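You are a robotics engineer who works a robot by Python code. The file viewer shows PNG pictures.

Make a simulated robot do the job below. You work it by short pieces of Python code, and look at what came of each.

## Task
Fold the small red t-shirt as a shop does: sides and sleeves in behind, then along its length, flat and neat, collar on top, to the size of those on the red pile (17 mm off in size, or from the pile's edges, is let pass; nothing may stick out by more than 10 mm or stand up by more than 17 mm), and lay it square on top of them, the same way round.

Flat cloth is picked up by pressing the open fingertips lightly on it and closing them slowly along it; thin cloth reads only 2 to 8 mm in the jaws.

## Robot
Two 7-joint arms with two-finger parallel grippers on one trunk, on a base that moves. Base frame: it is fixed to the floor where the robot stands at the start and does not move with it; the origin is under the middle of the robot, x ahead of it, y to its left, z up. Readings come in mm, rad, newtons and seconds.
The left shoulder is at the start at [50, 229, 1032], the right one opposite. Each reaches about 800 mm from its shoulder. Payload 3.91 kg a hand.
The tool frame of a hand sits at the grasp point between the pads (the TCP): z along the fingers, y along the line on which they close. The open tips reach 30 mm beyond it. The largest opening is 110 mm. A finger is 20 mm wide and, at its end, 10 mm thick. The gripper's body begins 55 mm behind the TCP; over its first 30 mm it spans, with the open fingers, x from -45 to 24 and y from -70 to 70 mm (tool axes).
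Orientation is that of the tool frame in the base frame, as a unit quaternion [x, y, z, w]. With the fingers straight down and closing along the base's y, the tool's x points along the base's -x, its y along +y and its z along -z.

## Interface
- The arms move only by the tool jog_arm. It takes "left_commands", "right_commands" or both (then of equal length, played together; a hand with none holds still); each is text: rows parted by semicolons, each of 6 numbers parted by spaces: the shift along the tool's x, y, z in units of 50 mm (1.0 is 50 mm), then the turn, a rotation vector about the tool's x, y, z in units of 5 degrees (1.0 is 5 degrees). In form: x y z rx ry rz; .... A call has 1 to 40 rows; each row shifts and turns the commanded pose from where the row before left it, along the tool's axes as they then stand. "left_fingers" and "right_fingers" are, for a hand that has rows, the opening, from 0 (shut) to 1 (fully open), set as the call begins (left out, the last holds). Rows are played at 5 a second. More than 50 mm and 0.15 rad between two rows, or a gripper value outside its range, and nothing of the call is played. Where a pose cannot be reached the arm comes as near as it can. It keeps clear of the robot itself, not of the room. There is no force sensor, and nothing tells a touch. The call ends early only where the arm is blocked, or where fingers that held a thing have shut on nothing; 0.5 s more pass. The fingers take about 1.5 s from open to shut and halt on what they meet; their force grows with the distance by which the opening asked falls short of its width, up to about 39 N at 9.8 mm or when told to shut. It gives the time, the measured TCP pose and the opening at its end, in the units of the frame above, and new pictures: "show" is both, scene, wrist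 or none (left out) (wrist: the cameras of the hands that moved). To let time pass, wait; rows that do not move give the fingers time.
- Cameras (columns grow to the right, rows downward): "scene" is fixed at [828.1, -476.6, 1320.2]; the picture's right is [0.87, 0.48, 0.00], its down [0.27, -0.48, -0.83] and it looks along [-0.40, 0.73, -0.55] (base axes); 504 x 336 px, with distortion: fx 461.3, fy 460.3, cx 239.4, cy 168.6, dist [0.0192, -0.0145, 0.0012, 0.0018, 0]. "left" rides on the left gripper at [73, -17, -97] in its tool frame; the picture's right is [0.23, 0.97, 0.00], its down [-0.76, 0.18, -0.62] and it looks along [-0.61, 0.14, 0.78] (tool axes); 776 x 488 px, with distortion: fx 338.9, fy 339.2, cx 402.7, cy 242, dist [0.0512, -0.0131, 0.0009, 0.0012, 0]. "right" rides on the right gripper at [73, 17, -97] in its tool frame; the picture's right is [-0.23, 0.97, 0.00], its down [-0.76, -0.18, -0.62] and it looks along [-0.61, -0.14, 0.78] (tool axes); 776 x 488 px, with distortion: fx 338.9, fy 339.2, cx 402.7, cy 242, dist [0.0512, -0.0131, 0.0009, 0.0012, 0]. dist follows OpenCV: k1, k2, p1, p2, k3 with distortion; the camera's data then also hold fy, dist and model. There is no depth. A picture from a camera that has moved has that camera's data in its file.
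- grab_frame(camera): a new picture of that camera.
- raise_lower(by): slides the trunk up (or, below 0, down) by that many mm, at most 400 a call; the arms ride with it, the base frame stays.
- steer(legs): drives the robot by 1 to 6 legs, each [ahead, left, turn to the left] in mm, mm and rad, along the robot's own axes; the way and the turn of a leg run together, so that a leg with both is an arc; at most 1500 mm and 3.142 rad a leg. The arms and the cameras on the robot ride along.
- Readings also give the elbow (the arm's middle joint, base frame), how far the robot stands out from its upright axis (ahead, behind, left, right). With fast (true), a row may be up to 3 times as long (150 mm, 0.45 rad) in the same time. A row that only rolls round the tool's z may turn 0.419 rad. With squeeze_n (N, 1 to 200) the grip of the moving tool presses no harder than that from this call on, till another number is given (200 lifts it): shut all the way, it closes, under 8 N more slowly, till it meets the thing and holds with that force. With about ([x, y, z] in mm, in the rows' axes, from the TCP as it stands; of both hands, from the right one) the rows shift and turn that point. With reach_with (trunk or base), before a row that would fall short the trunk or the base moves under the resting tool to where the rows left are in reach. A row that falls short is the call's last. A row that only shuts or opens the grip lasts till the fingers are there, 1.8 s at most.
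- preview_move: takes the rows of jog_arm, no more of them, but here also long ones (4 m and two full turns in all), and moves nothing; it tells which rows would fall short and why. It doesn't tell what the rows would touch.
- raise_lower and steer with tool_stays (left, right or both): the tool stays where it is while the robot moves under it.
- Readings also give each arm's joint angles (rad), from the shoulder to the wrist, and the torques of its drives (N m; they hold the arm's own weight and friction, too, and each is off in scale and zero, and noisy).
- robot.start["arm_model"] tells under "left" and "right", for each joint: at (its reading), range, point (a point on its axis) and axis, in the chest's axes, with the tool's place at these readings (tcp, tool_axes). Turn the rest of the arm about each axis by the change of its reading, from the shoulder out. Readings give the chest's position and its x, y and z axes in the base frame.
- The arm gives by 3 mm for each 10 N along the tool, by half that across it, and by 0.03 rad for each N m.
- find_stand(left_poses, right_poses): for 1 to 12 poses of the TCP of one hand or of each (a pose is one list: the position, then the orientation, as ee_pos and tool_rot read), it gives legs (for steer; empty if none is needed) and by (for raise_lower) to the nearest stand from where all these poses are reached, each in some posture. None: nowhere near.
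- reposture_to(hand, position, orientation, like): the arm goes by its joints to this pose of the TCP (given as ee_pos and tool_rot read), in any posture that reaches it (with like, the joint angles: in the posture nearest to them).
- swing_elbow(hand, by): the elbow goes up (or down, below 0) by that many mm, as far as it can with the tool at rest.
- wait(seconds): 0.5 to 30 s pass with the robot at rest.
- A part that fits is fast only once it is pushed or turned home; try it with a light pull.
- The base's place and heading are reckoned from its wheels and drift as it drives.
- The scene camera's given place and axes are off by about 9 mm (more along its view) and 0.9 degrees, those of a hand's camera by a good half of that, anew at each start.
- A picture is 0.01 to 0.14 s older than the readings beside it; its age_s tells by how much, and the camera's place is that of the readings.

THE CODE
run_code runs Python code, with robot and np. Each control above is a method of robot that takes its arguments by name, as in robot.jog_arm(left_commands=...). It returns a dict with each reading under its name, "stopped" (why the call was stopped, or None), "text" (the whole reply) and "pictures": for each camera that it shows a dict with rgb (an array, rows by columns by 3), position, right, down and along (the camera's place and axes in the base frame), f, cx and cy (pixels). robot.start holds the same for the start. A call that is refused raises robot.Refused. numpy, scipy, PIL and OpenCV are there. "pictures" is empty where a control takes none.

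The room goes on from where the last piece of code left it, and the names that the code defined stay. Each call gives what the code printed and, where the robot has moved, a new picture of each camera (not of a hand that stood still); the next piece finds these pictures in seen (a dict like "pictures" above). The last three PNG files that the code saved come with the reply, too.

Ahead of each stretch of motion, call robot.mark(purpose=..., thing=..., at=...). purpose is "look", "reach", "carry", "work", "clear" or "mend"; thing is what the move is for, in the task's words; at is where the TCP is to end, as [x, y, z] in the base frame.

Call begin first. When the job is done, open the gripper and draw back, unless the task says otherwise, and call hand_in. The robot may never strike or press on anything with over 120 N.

Request:
begin()

```text
The code runs in /workdir/runs/start0.
time: 0.0
left_ee_pos: [387.2, 219.9, 1029.8]
left_tool_rot: [0.001, 1.0, 0.001, 0.004]
left_width: 110.0
left_joint angles: [2.3, 0.892, -1.843, 1.913, -1.056, 1.709, -2.15]
left_joint torques: [7.48, -2.85, 4.75, -3.45, -0.06, -0.14, 0.12]
left_elbow: [210.1, 458.2, 1168.0]
right_ee_pos: [399.7, -120.0, 1089.7]
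right_tool_rot: [0.003, 1.0, 0.0, 0.001]
right_width: 110.0
right_joint angles: [2.372, 0.543, -1.819, 1.656, -0.885, 1.707, -2.059]
right_joint torques: [10.25, -1.31, 5.04, -3.68, 0.05, -0.16, -0.08]
right_elbow: [245.0, -373.3, 1225.7]
trunk travel left (down, up): [-252.0, 251.0]
robot x, y, heading: [1.8, 3.9, -0.002]
stands out: [450.0, 300.0, 530.0, 440.0]
chest position: [0.0, 0.0, 1032.1]
chest axes: [[1.0, 0.0, 0.0], [0.0, 1.0, 0.0], [0.0, 0.0, 1.0]]
at 0 s; pictures: scene, right, left
```

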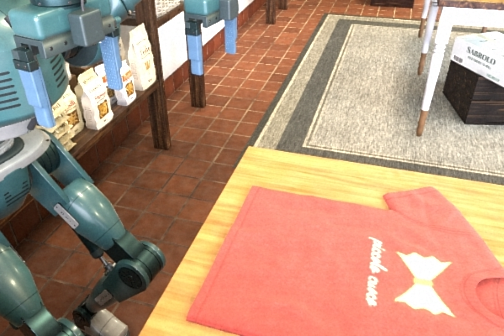

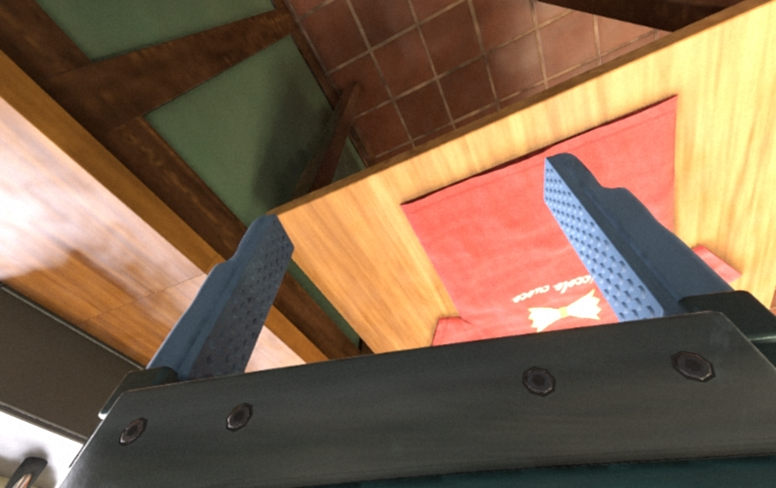

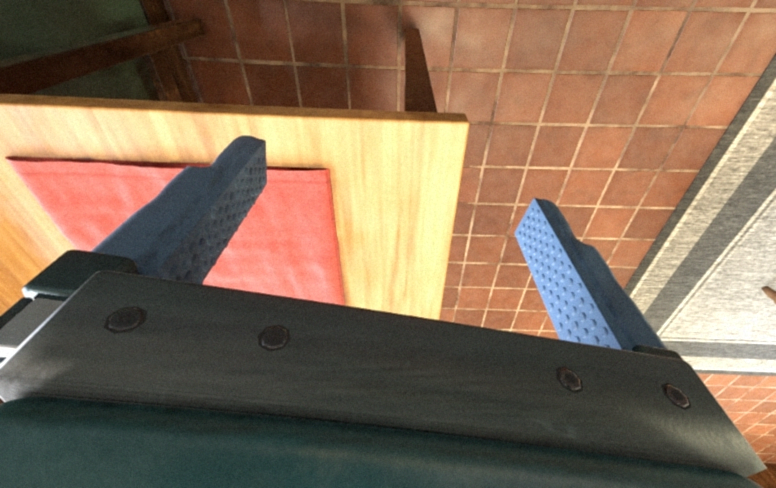

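```python
import numpy as np, cv2
from PIL import Image
s=robot.start
print(s.keys())
for k,v in s.items():
    if k not in('pictures','text'): print(k,v)
for n,p in s['pictures'].items():
    print(n,{k:(v if k!='rgb' else v.shape) for k,v in p.items()})
Image.fromarray(s['pictures']['scene']['rgb']).resize((1512,1008),Image.LANCZOS).save('scene0.png')
print([m for m in dir(robot) if not m.startswith('_')])
```

```text
dict_keys(['stopped', 'text', 'time', 'left_ee_pos', 'left_tool_rot', 'left_width', 'left_joint angles', 'left_joint torques', 'left_elbow', 'right_ee_pos', 'right_tool_rot', 'right_width', 'right_joint angles', 'right_joint torques', 'right_elbow', 'trunk travel left (down, up)', 'robot x, y, heading', 'stands out', 'chest position', 'chest axes', 'pictures', 'arm_model'])
stopped None
time 0.0
left_ee_pos [387.2, 219.9, 1029.8]
left_tool_rot [0.001, 1.0, 0.001, 0.004]
left_width 110.0
left_joint angles [2.3, 0.892, -1.843, 1.913, -1.056, 1.709, -2.15]
left_joint torques [7.48, -2.85, 4.75, -3.45, -0.06, -0.14, 0.12]
left_elbow [210.1, 458.2, 1168.0]
right_ee_pos [399.7, -120.0, 1089.7]
right_tool_rot [0.003, 1.0, 0.0, 0.001]
right_width 110.0
right_joint angles [2.372, 0.543, -1.819, 1.656, -0.885, 1.707, -2.059]
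right_joint torques [10.25, -1.31, 5.04, -3.68, 0.05, -0.16, -0.08]
right_elbow [245.0, -373.3, 1225.7]
trunk travel left (down, up) [-252.0, 251.0]
robot x, y, heading [1.8, 3.9, -0.002]
stands out [450.0, 300.0, 530.0, 440.0]
chest position [0.0, 0.0, 1032.1]
chest axes [[1.0, 0.0, 0.0], [0.0, 1.0, 0.0], [0.0, 0.0, 1.0]]
arm_model {'left': {'at': [2.29965, 0.89186, -1.84377, 1.91218, -1.0561, 1.70885, -2.15025], 'range': [[-1.15192, 2.96706], [-0.40143, 2.56563], [-2.56563, 2.56563], [0.03491, 2.51327], [-2.86234, 2.86234], [-2.00713, 2.00713], [-3.00197, 3.00197]], 'point': [[50.0, 164.6, 0.0], [50.0, 229.0, 0.0], [93.6, 301.4, 38.9], [210.0, 458.2, 135.6], [275.5, 389.1, 159.0], [385.5, 219.7, 187.7], [385.9, 219.7, 132.7]], 'axis': [[0.0, -1.0, 0.0], [-0.666, 0.0, 0.746], [-0.4685, -0.7782, -0.4182], [0.4848, 0.1693, -0.8581], [-0.5391, 0.8304, -0.1408], [0.8381, 0.5454, 0.0074], [-0.0079, -0.0014, 1.0]], 'slides': [False, False, False, False, False, False, False], 'tcp': [387.0, 219.9, -2.3], 'tool_axes': [[-1.0, 0.0026, -0.0079], [0.0026, 1.0, 0.0014], [0.0079, 0.0014, -1.0]]}, 'right': {'at': [2.37155, 0.5435, -1.81793, 1.65719, -0.88418, 1.70623, -2.05949], 'range': [[-1.15192, 2.96706], [-0.40143, 2.56563], [-2.56563, 2.56563], [0.03491, 2.51327], [-2.86234, 2.86234], [-2.00713, 2.00713], [-3.00197, 3.00197]], 'point': [[50.0, -164.6, 0.0], [50.0, -229.0, 0.0], [105.4, -277.1, 57.1], [245.2, -372.7, 194.3], [303.3, -297.9, 219.9], [399.4, -120.1, 247.6], [399.5, -120.1, 192.6]], 'axis': [[0.0, -1.0, 0.0], [0.7178, 0.0, -0.6962], [0.5959, -0.5171, 0.6144], [-0.608, 0.2094, 0.7659], [0.4713, 0.8714, 0.1359], [-0.8795, 0.4758, -0.0006], [0.0009, 0.0005, -1.0]], 'slides': [False, False, False, False, False, False, False], 'tcp': [399.6, -120.0, 57.6], 'tool_axes':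 [[-1.0, 0.0072, -0.0009], [0.0072, 1.0, 0.0005], [0.0009, 0.0005, -1.0]]}}
scene {'position': array([ 828.1, -476.6, 1320.2]), 'right': array([0.8748, 0.4844, 0.    ]), 'down': array([ 0.2672, -0.4827, -0.834 ]), 'along': array([-0.404 ,  0.7297, -0.5517]), 'f': 461.3, 'cx': 239.4, 'cy': 168.6, 'fy': 460.3, 'dist': array([ 0.0192, -0.0145,  0.0012,  0.0018,  0.    ]), 'model': 'radial', 'age_s': 0.112, 'rgb': (336, 504, 3)}
right {'position': array([ 327.6, -101.8, 1187.1]), 'right': array([2.346e-01, 9.721e-01, 7.000e-04]), 'down': array([ 0.7598, -0.1839,  0.6236]), 'along': array([ 0.6064, -0.1458, -0.7817]), 'f': 338.9, 'cx': 402.7, 'cy': 242.0, 'fy': 339.2, 'dist': array([ 0.0512, -0.0131,  0.0009,  0.0012,  0.    ]), 'model': 'radial', 'age_s': 0.124, 'rgb': (488, 776, 3)}
left {'position': array([ 313.3,  204. , 1125.3]), 'right': array([-2.245e-01,  9.745e-01, -5.000e-04]), 'down': array([0.7572, 0.1747, 0.6294]), 'along': array([ 0.6134,  0.1409, -0.7771]), 'f': 338.9, 'cx': 402.7, 'cy': 242.0, 'fy': 339.2, 'dist': array([ 0.0512, -0.0131,  0.0009,  0.0012,  0.    ]), 'model': 'radial', 'age_s': 0.117, 'rgb': (488, 776, 3)}
['Refused', 'start']
at 0 s; pictures: scene0.png
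```

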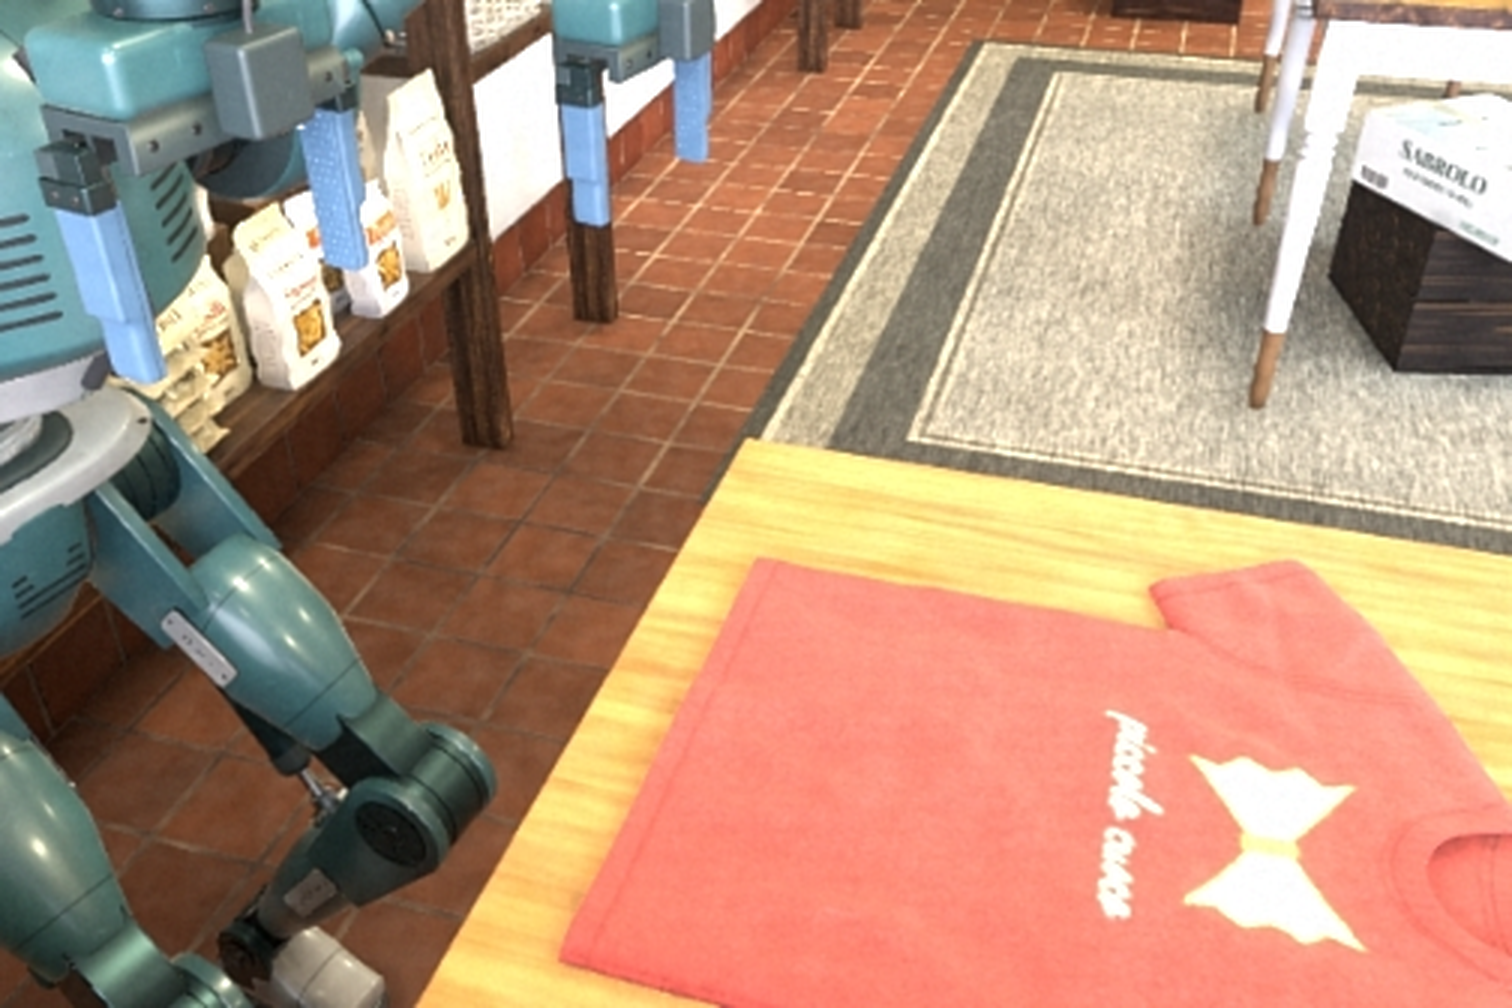

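```python
from scipy.spatial.transform import Rotation as Rot
def ray(p,uv):
    K=np.array([[p['f'],0,p['cx']],[0,p.get('fy',p['f']),p['cy']],[0,0,1]])
    n=cv2.undistortPoints(np.array([[uv]],float),K,np.array(p['dist']))[0,0]
    d=p['right']*n[0]+p['down']*n[1]+p['along']
    return np.array(p['position'],float),d/np.linalg.norm(d)
def onz(p,uv,z):
    o,d=ray(p,uv); return o+d*(z-o[2])/d[2]
def tri(*obs):
    A=np.zeros((3,3));b=np.zeros(3);rs=[]
    for p,uv in obs:
        o,d=ray(p,uv);M=np.eye(3)-np.outer(d,d);A+=M;b+=M@o;rs.append((o,M))
    x=np.linalg.solve(A,b)
    return x.round(1),[round(float(np.linalg.norm(M@(x-o))),1) for o,M in rs]
def proj(p,X):
    X=np.atleast_2d(np.array(X,float))-p['position']
    c=np.stack([X@p['right'],X@p['down'],X@p['along']],1)
    x=c[:,0]/c[:,2];y=c[:,1]/c[:,2];k1,k2,p1,p2,k3=p['dist'];r2=x*x+y*y
    f=1+k1*r2+k2*r2*r2+k3*r2**3
    u=x*f+2*p1*x*y+p2*(r2+2*x*x);v=y*f+p1*(r2+2*y*y)+2*p2*x*y
    o=np.stack([u*p['f']+p['cx'],v*p.get('fy',p['f'])+p['cy']],1)
    o[(c[:,2]<=0)|(r2>2.6)]=-1e4
    return o
def ortho(p,z,x0,x1,y0,y1,s=1.0,grid=50,name=None):
    # top view: picture up = +x, picture left = +y
    xs=np.arange(x1,x0,-1/s);ys=np.arange(y1,y0,-1/s)
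    X,Y=np.meshgrid(xs,ys,indexing='ij')
    uv=proj(p,np.stack([X.ravel(),Y.ravel(),np.full(X.size,z)],1)).astype(np.float32)
    im=cv2.remap(p['rgb'],uv[:,0].reshape(X.shape),uv[:,1].reshape(X.shape),cv2.INTER_CUBIC)
    im=np.ascontiguousarray(im)
    if grid:
        ov=im.copy()
        for x in range(int(np.ceil(x0/grid))*grid,int(x1),grid):
            r=int(round((x1-x)*s));cv2.line(ov,(0,r),(im.shape[1],r),(0,0,255),1)
        for y in range(int(np.ceil(y0/grid))*grid,int(y1),grid):
            c=int(round((y1-y)*s));cv2.line(ov,(c,0),(c,im.shape[0]),(0,0,255),1)
        im=cv2.addWeighted(ov,.3,im,.7,0)
        for x in range(int(np.ceil(x0/grid))*grid,int(x1),grid):
            cv2.putText(im,str(x),(2,int((x1-x)*s)-2),0,.4,(0,255,255),1)
        for y in range(int(np.ceil(y0/grid))*grid,int(y1),grid):
            cv2.putText(im,str(y),(int((y1-y)*s)+2,12),0,.4,(0,255,255),1)
    if name: Image.fromarray(im).save(name)
    return im
P0=s['pictures'];S,L,R=P0['scene'],P0['left'],P0['right']
print('table corner',tri((S,(249,146)),(L,(468,122))))
print('hem left',tri((S,(252.3,186)),(L,(330,169)),(R,(677,96))))
print('hem right',tri((S,(186.7,319.5)),(L,(6,158)),(R,(401,205))))
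```

```text
table corner (array([418.2, 295.5, 798.6]), [6.4, 6.4])
hem left (array([499.9, 163.8, 797.4]), [6.0, 6.6, 8.1])
hem right (array([ 563.2, -155.1,  797.4]), [5.6, 6.4, 7.1])
at 0 s; pictures: none, as the robot has not moved
```

```python
ims=[ortho(p,797,300,1200,-700,500,0.6,100) for p in (S,L,R)]
Image.fromarray(np.hstack(ims)).save('o.png')
for n in ('scene','left','right'):
    p=robot.grab_frame(camera=n)
    print(p.keys(), p['text'][:200])
```

```text
dict_keys(['stopped', 'text', 'taken', 'pictures']) taken
dict_keys(['stopped', 'text', 'taken', 'pictures']) taken
dict_keys(['stopped', 'text', 'taken', 'pictures']) taken
at 0 s; pictures: none, as the robot has not moved
```

View /workdir/runs/start0/o.png

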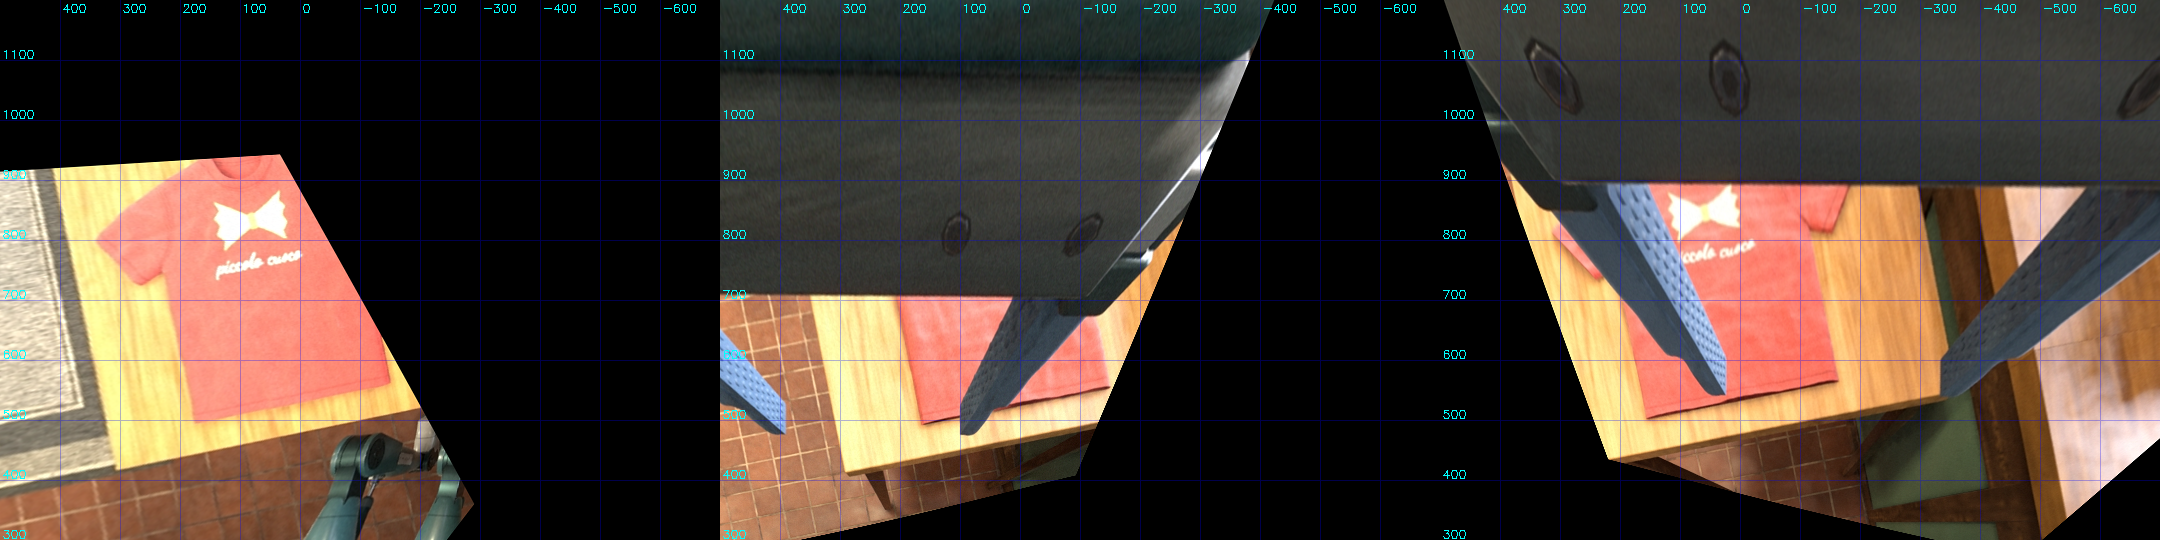

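```python
from scipy.spatial.transform import Slerp
ST={'r':s}
def pose(h):
    r=ST['r'];return np.array(r[h+'_ee_pos'],float),Rot.from_quat(r[h+'_tool_rot'])
R0=Rot.from_quat([0,1,0,0])
def ori(yaw=0,pitch=0,roll=0):
    # yaw about base z; pitch>0: fingers lean ahead (after yaw); roll>0: fingers lean to the left
    return Rot.from_euler('z',yaw,degrees=True)*Rot.from_euler('y',-pitch,degrees=True)*Rot.from_euler('x',roll,degrees=True)*R0
def nsteps(a,b,step,ang):
    return max(1,int(np.ceil(max(np.linalg.norm(np.array(b[0])-a[0])/step,(a[1].inv()*b[1]).magnitude()/ang))))
def seg(a,b,n):
    sl=Slerp([0,1],Rot.concatenate([a[1],b[1]]))
    return [(np.array(a[0])+(np.array(b[0])-a[0])*t,sl(t)) for t in np.arange(1,n+1)/n]
def rows(start,ps):
    p,r=start;out=[]
    for q,w in ps:
        d=r.inv().apply(np.array(q)-p)/50;v=(r.inv()*w).as_rotvec(degrees=True)/5
        out.append(' '.join('%.4f'%x for x in (*d,*v)));p,r=np.array(q,float),w
    return '; '.join(out)
def plan(L=None,R=None,step=40,ang=0.13,start=None):
    W={h:w for h,w in (('left',L),('right',R)) if w}
    cur={h:(start[h] if start else pose(h)) for h in W};out={h:[] for h in W}
    for i in range(len(next(iter(W.values())))):
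        st=step[i] if isinstance(step,(list,tuple)) else step
        n=max(nsteps(cur[h],W[h][i],st,ang) for h in W)
        for h in W:
            out[h]+=seg(cur[h],W[h][i],n);cur[h]=(np.array(W[h][i][0],float),W[h][i][1])
    return out
def rep(r):
    if 'left_ee_pos' in r: ST['r']=r
    print('t',r.get('time'),'stopped:',r['stopped'])
    for h in('left','right'):
        print(' ',h,r[h+'_ee_pos'],r[h+'_tool_rot'],'w',r[h+'_width'],'q',r[h+'_joint angles'],'elb',r[h+'_elbow'])
    print('  base',r['robot x, y, heading'],'chest',r['chest position'])
    return r
def play(out,lf=None,rf=None,**kw):
    a={h+'_commands':rows(pose(h),ps) for h,ps in out.items()}
    if lf is not None:a['left_fingers']=lf
    if rf is not None:a['right_fingers']=rf
    return rep(robot.jog_arm(**a,**kw))
def prev(out):
    a={h+'_commands':rows(pose(h),ps) for h,ps in out.items()}
    print(robot.preview_move(**a)['text'])
o=plan(R=[([440,-100,1200],ori(0,28))]);prev(o)
robot.mark(purpose='look',thing='red pile',at=[440,-100,1200])
r=play(o);print(r['text'])
```

```text
every row is in reach
t 1.3 stopped: None
  left [387.2, 219.8, 1029.8] [0.002, 1.0, 0.001, 0.004] w 110.0 q [2.3, 0.892, -1.843, 1.913, -1.056, 1.709, -2.15] elb [210.1, 458.2, 1168.0]
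  right [439.6, -100.1, 1200.0] [-0.001, 0.97, 0.0, 0.242] w 110.0 q [2.539, 0.459, -1.751, 1.525, -1.147, 1.632, -2.101] elb [215.0, -349.1, 1266.0]
  base [1.8, 3.9, -0.002] chest [0.1, -0.1, 1032.1]
time: 1.3
left_ee_pos: [387.2, 219.8, 1029.8]
left_tool_rot: [0.002, 1.0, 0.001, 0.004]
left_width: 110.0
left_joint angles: [2.3, 0.892, -1.843, 1.913, -1.056, 1.709, -2.15]
left_joint torques: [7.4, -2.53, 4.72, -3.73, -0.06, -0.12, 0.15]
left_elbow: [210.1, 458.2, 1168.0]
right_ee_pos: [439.6, -100.1, 1200.0]
right_tool_rot: [-0.001, 0.97, 0.0, 0.242]
right_width: 110.0
right_joint angles: [2.539, 0.459, -1.751, 1.525, -1.147, 1.632, -2.101]
right_joint torques: [9.12, -1.13, 4.2, -4.59, -0.33, -0.22, 0.01]
right_elbow: [215.0, -349.1, 1266.0]
right joints allow a turn about the tool's z of: [5.411, -0.873]
trunk travel left (down, up): [-252.0, 251.0]
robot x, y, heading: [1.8, 3.9, -0.002]
stands out: [460.0, 300.0, 530.0, 410.0]
chest position: [0.1, -0.1, 1032.1]
chest axes: [[1.0, 0.0, -0.0001], [0.0, 1.0, 0.0001], [0.0001, -0.0001, 1.0]]
at 1 s; pictures: scene, right
```

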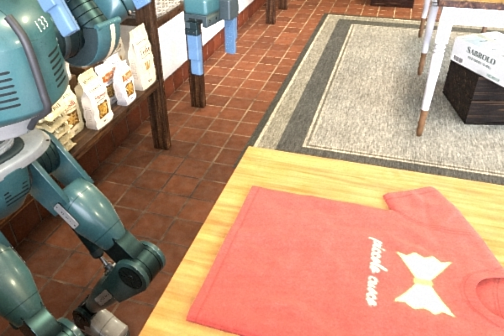

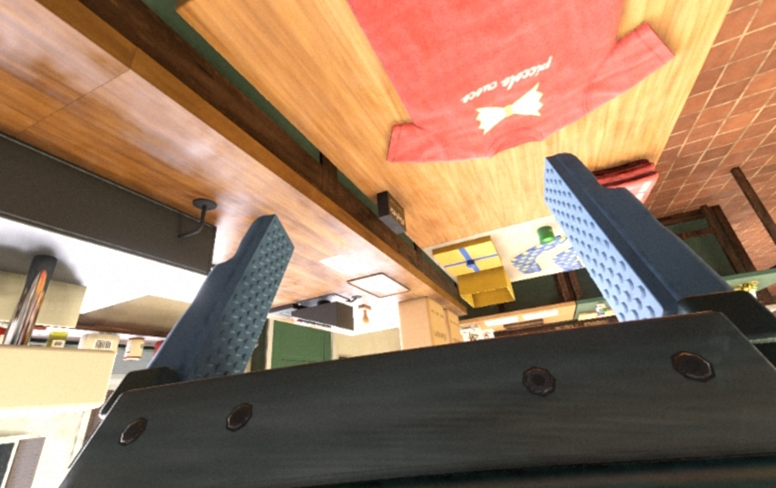

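```python
R1=seen['right']
Image.fromarray(R1['rgb'][::-1,::-1]).resize((1552,976),Image.LANCZOS).save('a.png')
ortho(R1,797,400,1900,-500,800,0.7,100,'b.png');
```

```text
at 1 s; pictures: a.png, b.png
```

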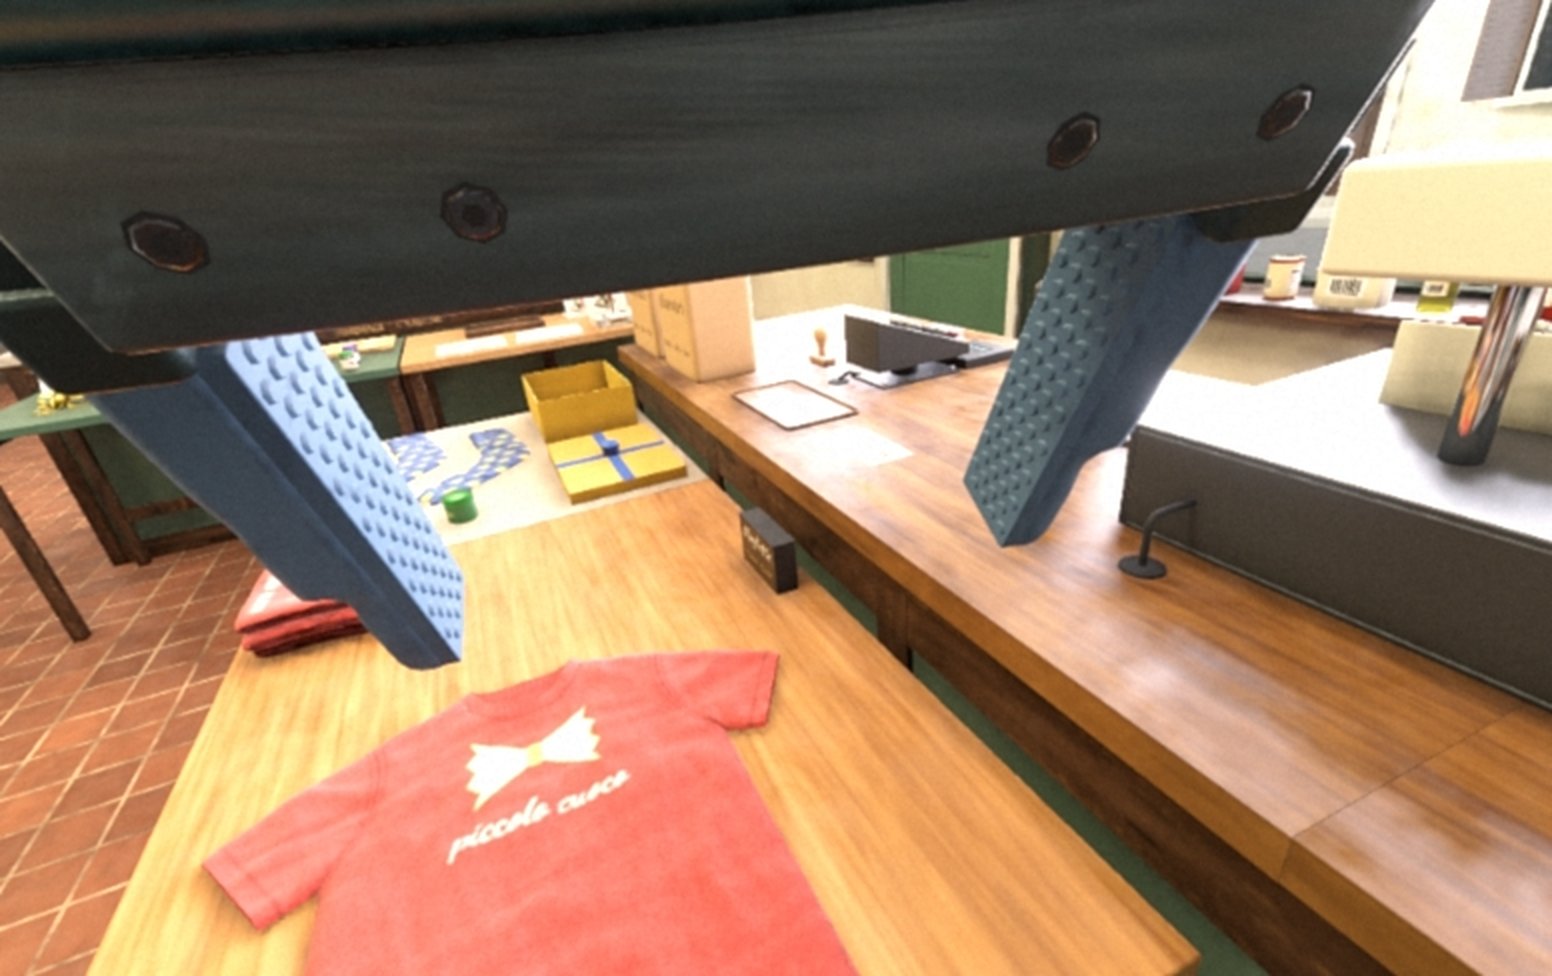

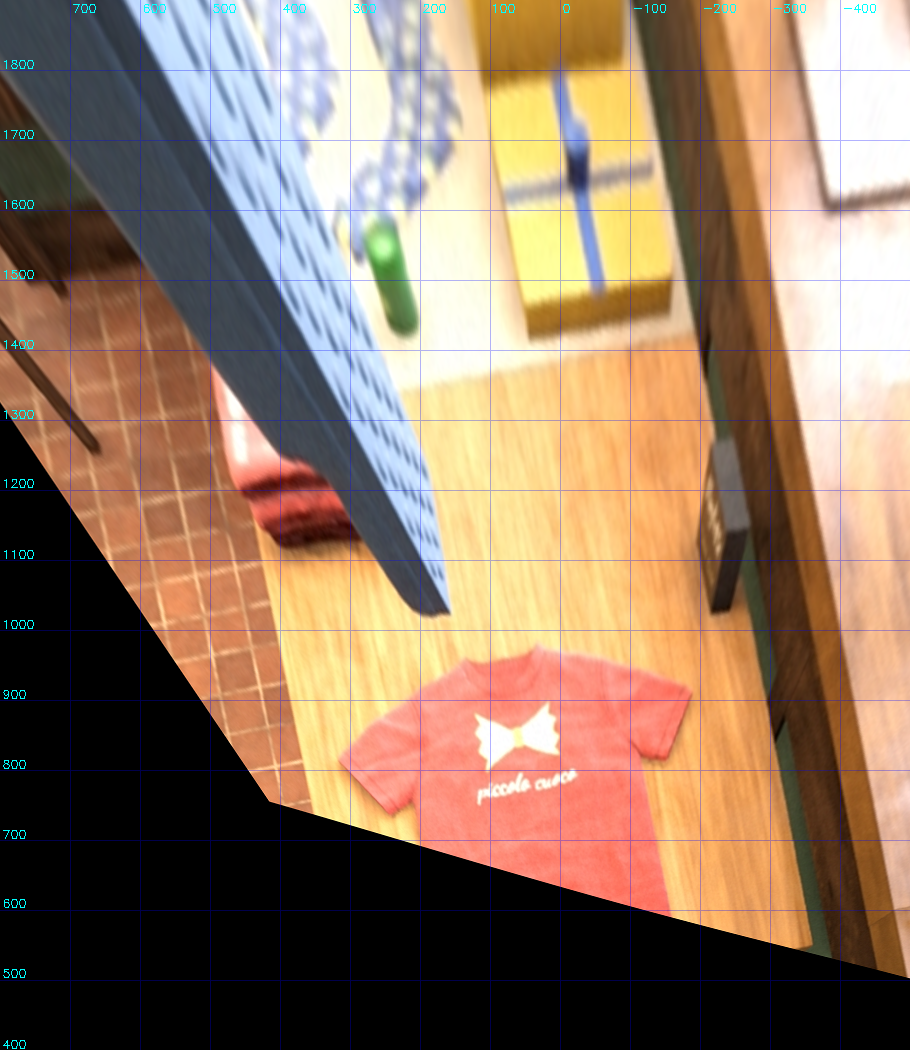

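```python
for n,uv in dict(shelfleg1=(163,149),shelfleg2=(199,107),shelfleg3=(271,23),whiteleg=(419,135),crate=(466,123),crate2=(444,92),wheel=(112,335),wheel2=(95,310)).items():
    print(n,onz(S,uv,0).round())
print('leg seen by right',onz(R1,(775-83/2,487-637/2),0).round())
print('table leg',onz(L,(411,30),0).round(), onz(R,(355,85),0).round())
a=ortho(S,0,-1000,1500,-300,2700,0.3,200);b=ortho(L,0,-1000,1500,-300,2700,0.3,200)
Image.fromarray(np.hstack([a,b])).save('a.png')
```

```text
shelfleg1 [-605. 1237.    0.]
shelfleg2 [-721. 1779.    0.]
shelfleg3 [-1136.  3717.     0.]
whiteleg [ 601. 2085.    0.]
crate [ 819. 2376.    0.]
crate2 [ 628. 2792.    0.]
wheel [-22. 178.   0.]
wheel2 [-146.  228.    0.]
leg seen by right [2888. 1970.    0.]
table leg [451. 259.   0.] [ 578. -321.   -0.]
at 1 s; pictures: a.png
```

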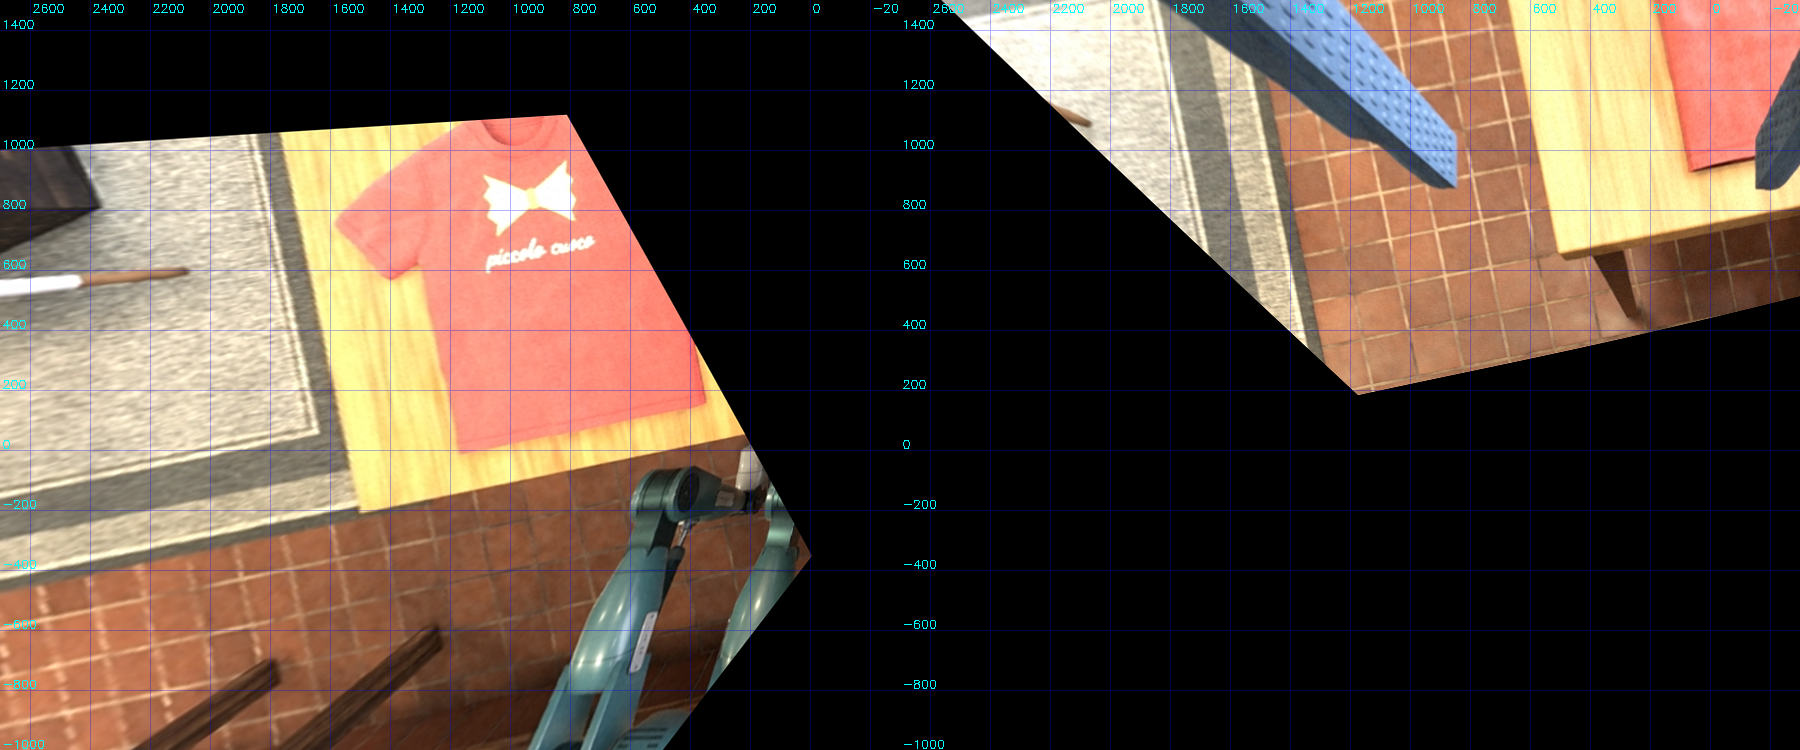

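```python
def ony(p,uv,y):
    o,d=ray(p,uv); return o+d*(y-o[1])/d[1]
for y in (100,150,200): print(y,'knee front',ony(S,(166,258),y).round(),'hip',ony(S,(50,140),y).round(),'wheel',ony(S,(128,328),y).round())
def leg(a,b):
    th=b[2]-a[2];d=np.array(b[:2])-a[:2];c,s_=np.cos(a[2]),np.sin(a[2]);d=np.array([c*d[0]+s_*d[1],-s_*d[0]+c*d[1]])
    if abs(th)<1e-6: return [float(d[0]),float(d[1]),0.]
    V=np.array([[np.sin(th),-(1-np.cos(th))],[1-np.cos(th),np.sin(th)]])/th
    w=np.linalg.solve(V,d);return [float(w[0]),float(w[1]),float(th)]
def trace(a,l):
    p=np.array(a,float);o=[]
    for i in range(100):
        h=p[2]+l[2]/200;p+=[(np.cos(h)*l[0]-np.sin(h)*l[1])/100,(np.sin(h)*l[0]+np.cos(h)*l[1])/100,l[2]/100];o.append(p.copy())
    return np.array(o)
th0=np.radians(11.4);U=np.array([np.cos(th0),np.sin(th0)]);V=np.array([-U[1],U[0]]);C=np.array([416,297.])
a=np.array(ST['r']['robot x, y, heading']);g=np.r_[C+330*U+290*V,th0-np.pi/2];m=np.array([60,600,-0.15])
l1,l2=leg(a,m),leg(m,g);T=np.vstack([trace(a,l1),trace(m,l2)])
uv=np.stack([(T[:,:2]-C)@U,(T[:,:2]-C)@V],1)
print(l1,l2,g);print(np.c_[uv,np.hypot(np.minimum(uv[:,0],0),np.maximum(uv[:,1],0)),np.degrees(T[:,2])][::12].round())
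```

```text
100 knee front [321. 100. 584.] hip [ 27. 100. 807.] wheel [153. 100. 236.]
150 knee front [277. 150. 521.] hip [-43. 150. 762.] wheel [ 94. 150. 142.]
200 knee front [233. 200. 457.] hip [-112.  200.  717.] wheel [ 36. 200.  48.]
[12.783662988830269, 599.3450873692568, -0.148] [445.72105106757294, 492.80404325484, -1.221828792067543] [682.16885892 646.50556297  -1.37182879]
[[-463. -200.  463.   -0.]
 [-446. -130.  446.   -1.]
 [-428.  -60.  428.   -2.]
 [-409.    9.  409.   -3.]
 [-389.   78.  397.   -4.]
 [-367.  147.  396.   -5.]
 [-345.  215.  406.   -6.]
 [-321.  283.  428.   -7.]
 [-296.  351.  459.   -8.]
 [-235.  392.  457.  -15.]
 [-159.  416.  445.  -23.]
 [ -80.  429.  436.  -32.]
 [  -0.  429.  429.  -40.]
 [  79.  419.  419.  -48.]
 [ 155.  396.  396.  -57.]
 [ 227.  363.  363.  -65.]
 [ 294.  320.  320.  -74.]]
at 1 s; pictures: none, as the robot has not moved
```

```python
robot.mark(purpose='reach',thing='small red t-shirt',at=[974,311,1030])
r=rep(robot.steer(legs=[l1,l2]));print(r['stands out'])
def grab(n): return robot.grab_frame(camera=n)['pictures'][n]
L2,R2=grab('left'),grab('right')
```

```text
t 11.5 stopped: None
  left [989.6, 322.3, 1029.8] [0.627, 0.779, -0.001, 0.003] w 110.0 q [2.3, 0.892, -1.843, 1.911, -1.056, 1.709, -2.15] elb [1184.0, 546.0, 1168.0]
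  right [688.7, 201.2, 1200.0] [0.607, 0.757, -0.151, 0.189] w 110.0 q [2.538, 0.459, -1.751, 1.524, -1.147, 1.632, -2.103] elb [396.9, 366.0, 1265.9]
  base [690.2, 650.2, -1.349] chest [690.9, 652.3, 1032.1]
[460.0, 300.0, 530.0, 410.0]
at 11 s; pictures: scene, right, left
```

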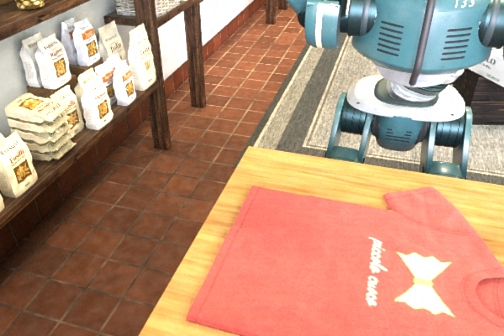

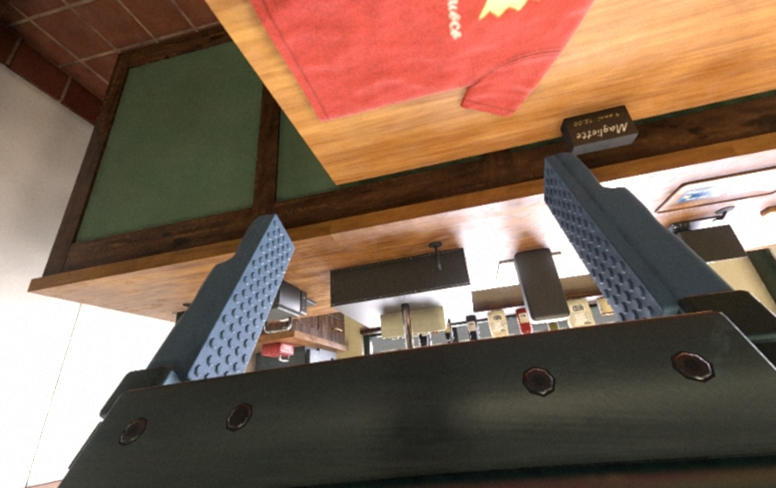

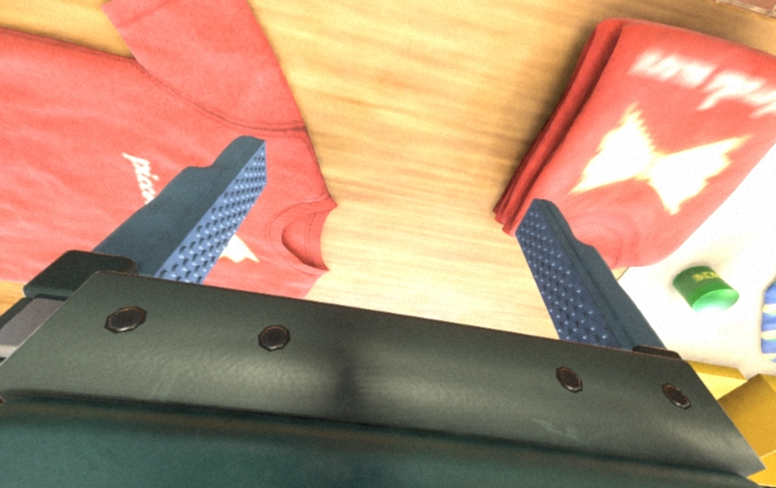

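```python
WH=th0-np.pi/2; WO=np.array([690.2,650.2,0]); WR=Rot.from_euler('z',WH)
def toW(p): return WR.inv().apply(np.array(p,float)-WO)
def toB(p): return WR.apply(np.array(p,float))+WO
def cam(p):
    q=dict(p);q['position']=toW(p['position'])
    for k in('right','down','along'):q[k]=WR.inv().apply(p[k])
    return q
def pose(h):
    r=ST['r'];return toW(r[h+'_ee_pos']),WR.inv()*Rot.from_quat(r[h+'_tool_rot'])
def grab(n): return cam(robot.grab_frame(camera=n)['pictures'][n])
def mark(purpose,thing,at): robot.mark(purpose=purpose,thing=thing,at=[float(round(x)) for x in toB(at)])
def rep(r):
    if 'left_ee_pos' in r: ST['r']=r
    print('t',r.get('time'),'stopped:',r['stopped'])
    for h in('left','right'):
        p,w=pose(h)
        print(' ',h,p.round(1),'z',w.apply([0,0,1]).round(3),'y',w.apply([0,1,0]).round(3),'w',r[h+'_width'],'q',r[h+'_joint angles'],'elb',toW(r[h+'_elbow']).round())
    b=r['robot x, y, heading'];print('  base',toW([b[0],b[1],0]).round(1),round(np.degrees(b[2]-WH),2),'chest',toW(r['chest position']).round(1))
    return r
L2,R2,S2=grab('left'),grab('right'),grab('scene');rep(ST['r'])
ims=[ortho(p,797,200,1050,-450,700,0.6,100) for p in (S2,L2,R2)]
Image.fromarray(np.hstack(ims)).save('a.png')
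ortho(L2,845,250,600,300,650,2.5,50,'b.png');
```

```text
t 11.5 stopped: None
  left [ 380.6  228.7 1029.8] z [ 0.006  0.002 -1.   ] y [-0.016  1.     0.002] w 110.0 q [2.3, 0.892, -1.843, 1.911, -1.056, 1.709, -2.15] elb [ 200.  463. 1168.]
  right [ 439.8  -90.2 1200. ] z [ 0.469  0.01  -0.883] y [-0.02   1.     0.001] w 110.0 q [2.538, 0.459, -1.751, 1.524, -1.147, 1.632, -2.103] elb [ 221. -344. 1266.]
  base [0. 0. 0.] 1.31 chest [  -1.9    1.1 1032.1]
at 11 s; pictures: b.png
```

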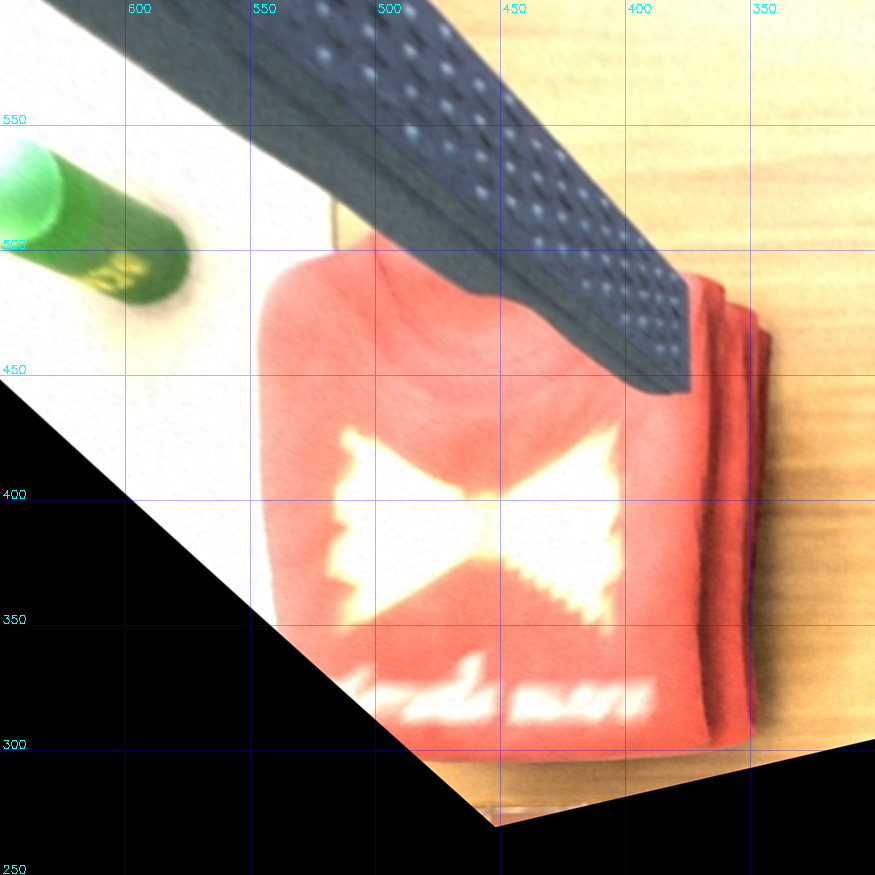

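View /workdir/runs/start0/a.png

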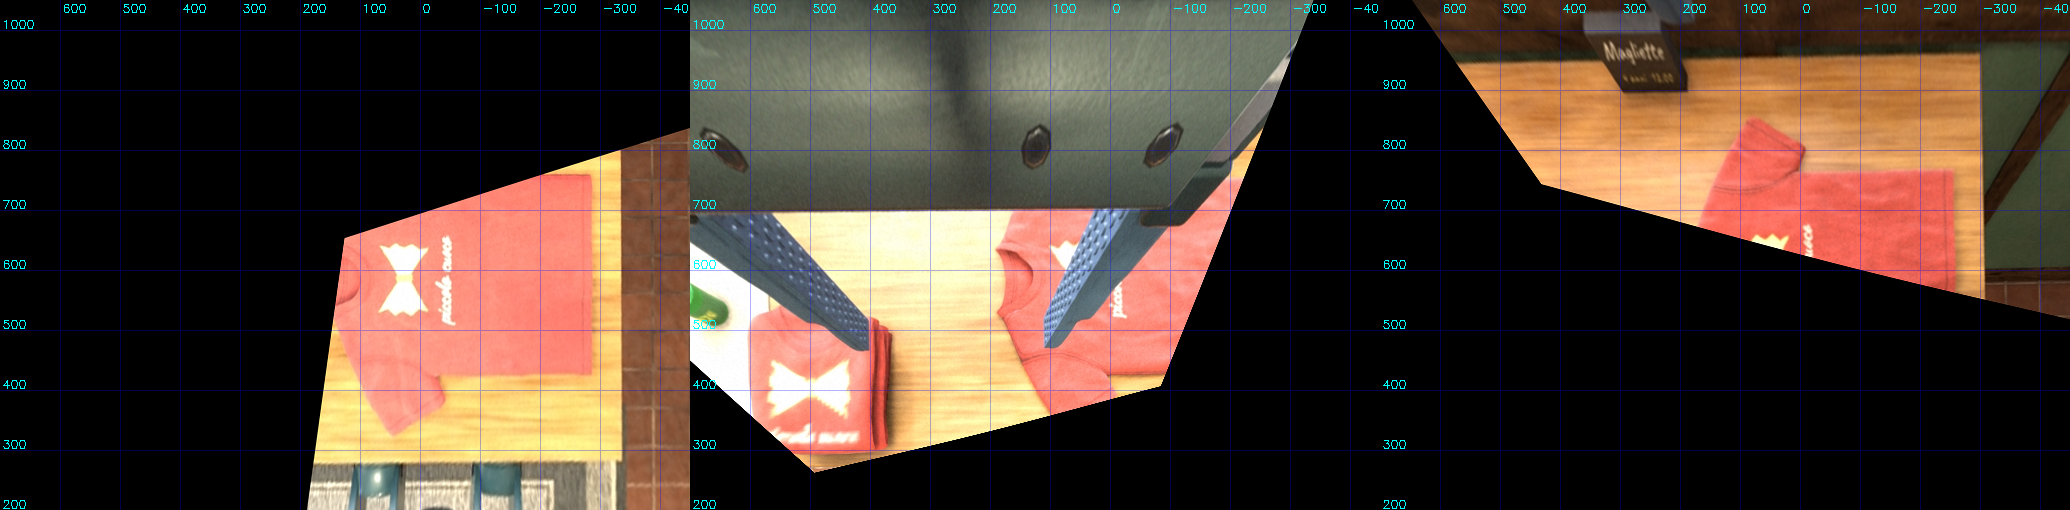

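```python
def crop(p,x0,y0,x1,y1,k=4,flip=True):
    a=p['rgb'][y0:y1,x0:x1]
    if flip:a=a[::-1,::-1]
    return np.array(Image.fromarray(a).resize(((x1-x0)*k,(y1-y0)*k),Image.LANCZOS))
Image.fromarray(crop(L2,60,0,380,300,4)).save('a.png')
Image.fromarray(crop(L2,476,0,776,300,4)).save('b.png')
Image.fromarray(crop(L,0,120,380,240,4)).save('c.png')
```

```text
at 11 s; pictures: a.png, b.png, c.png
```

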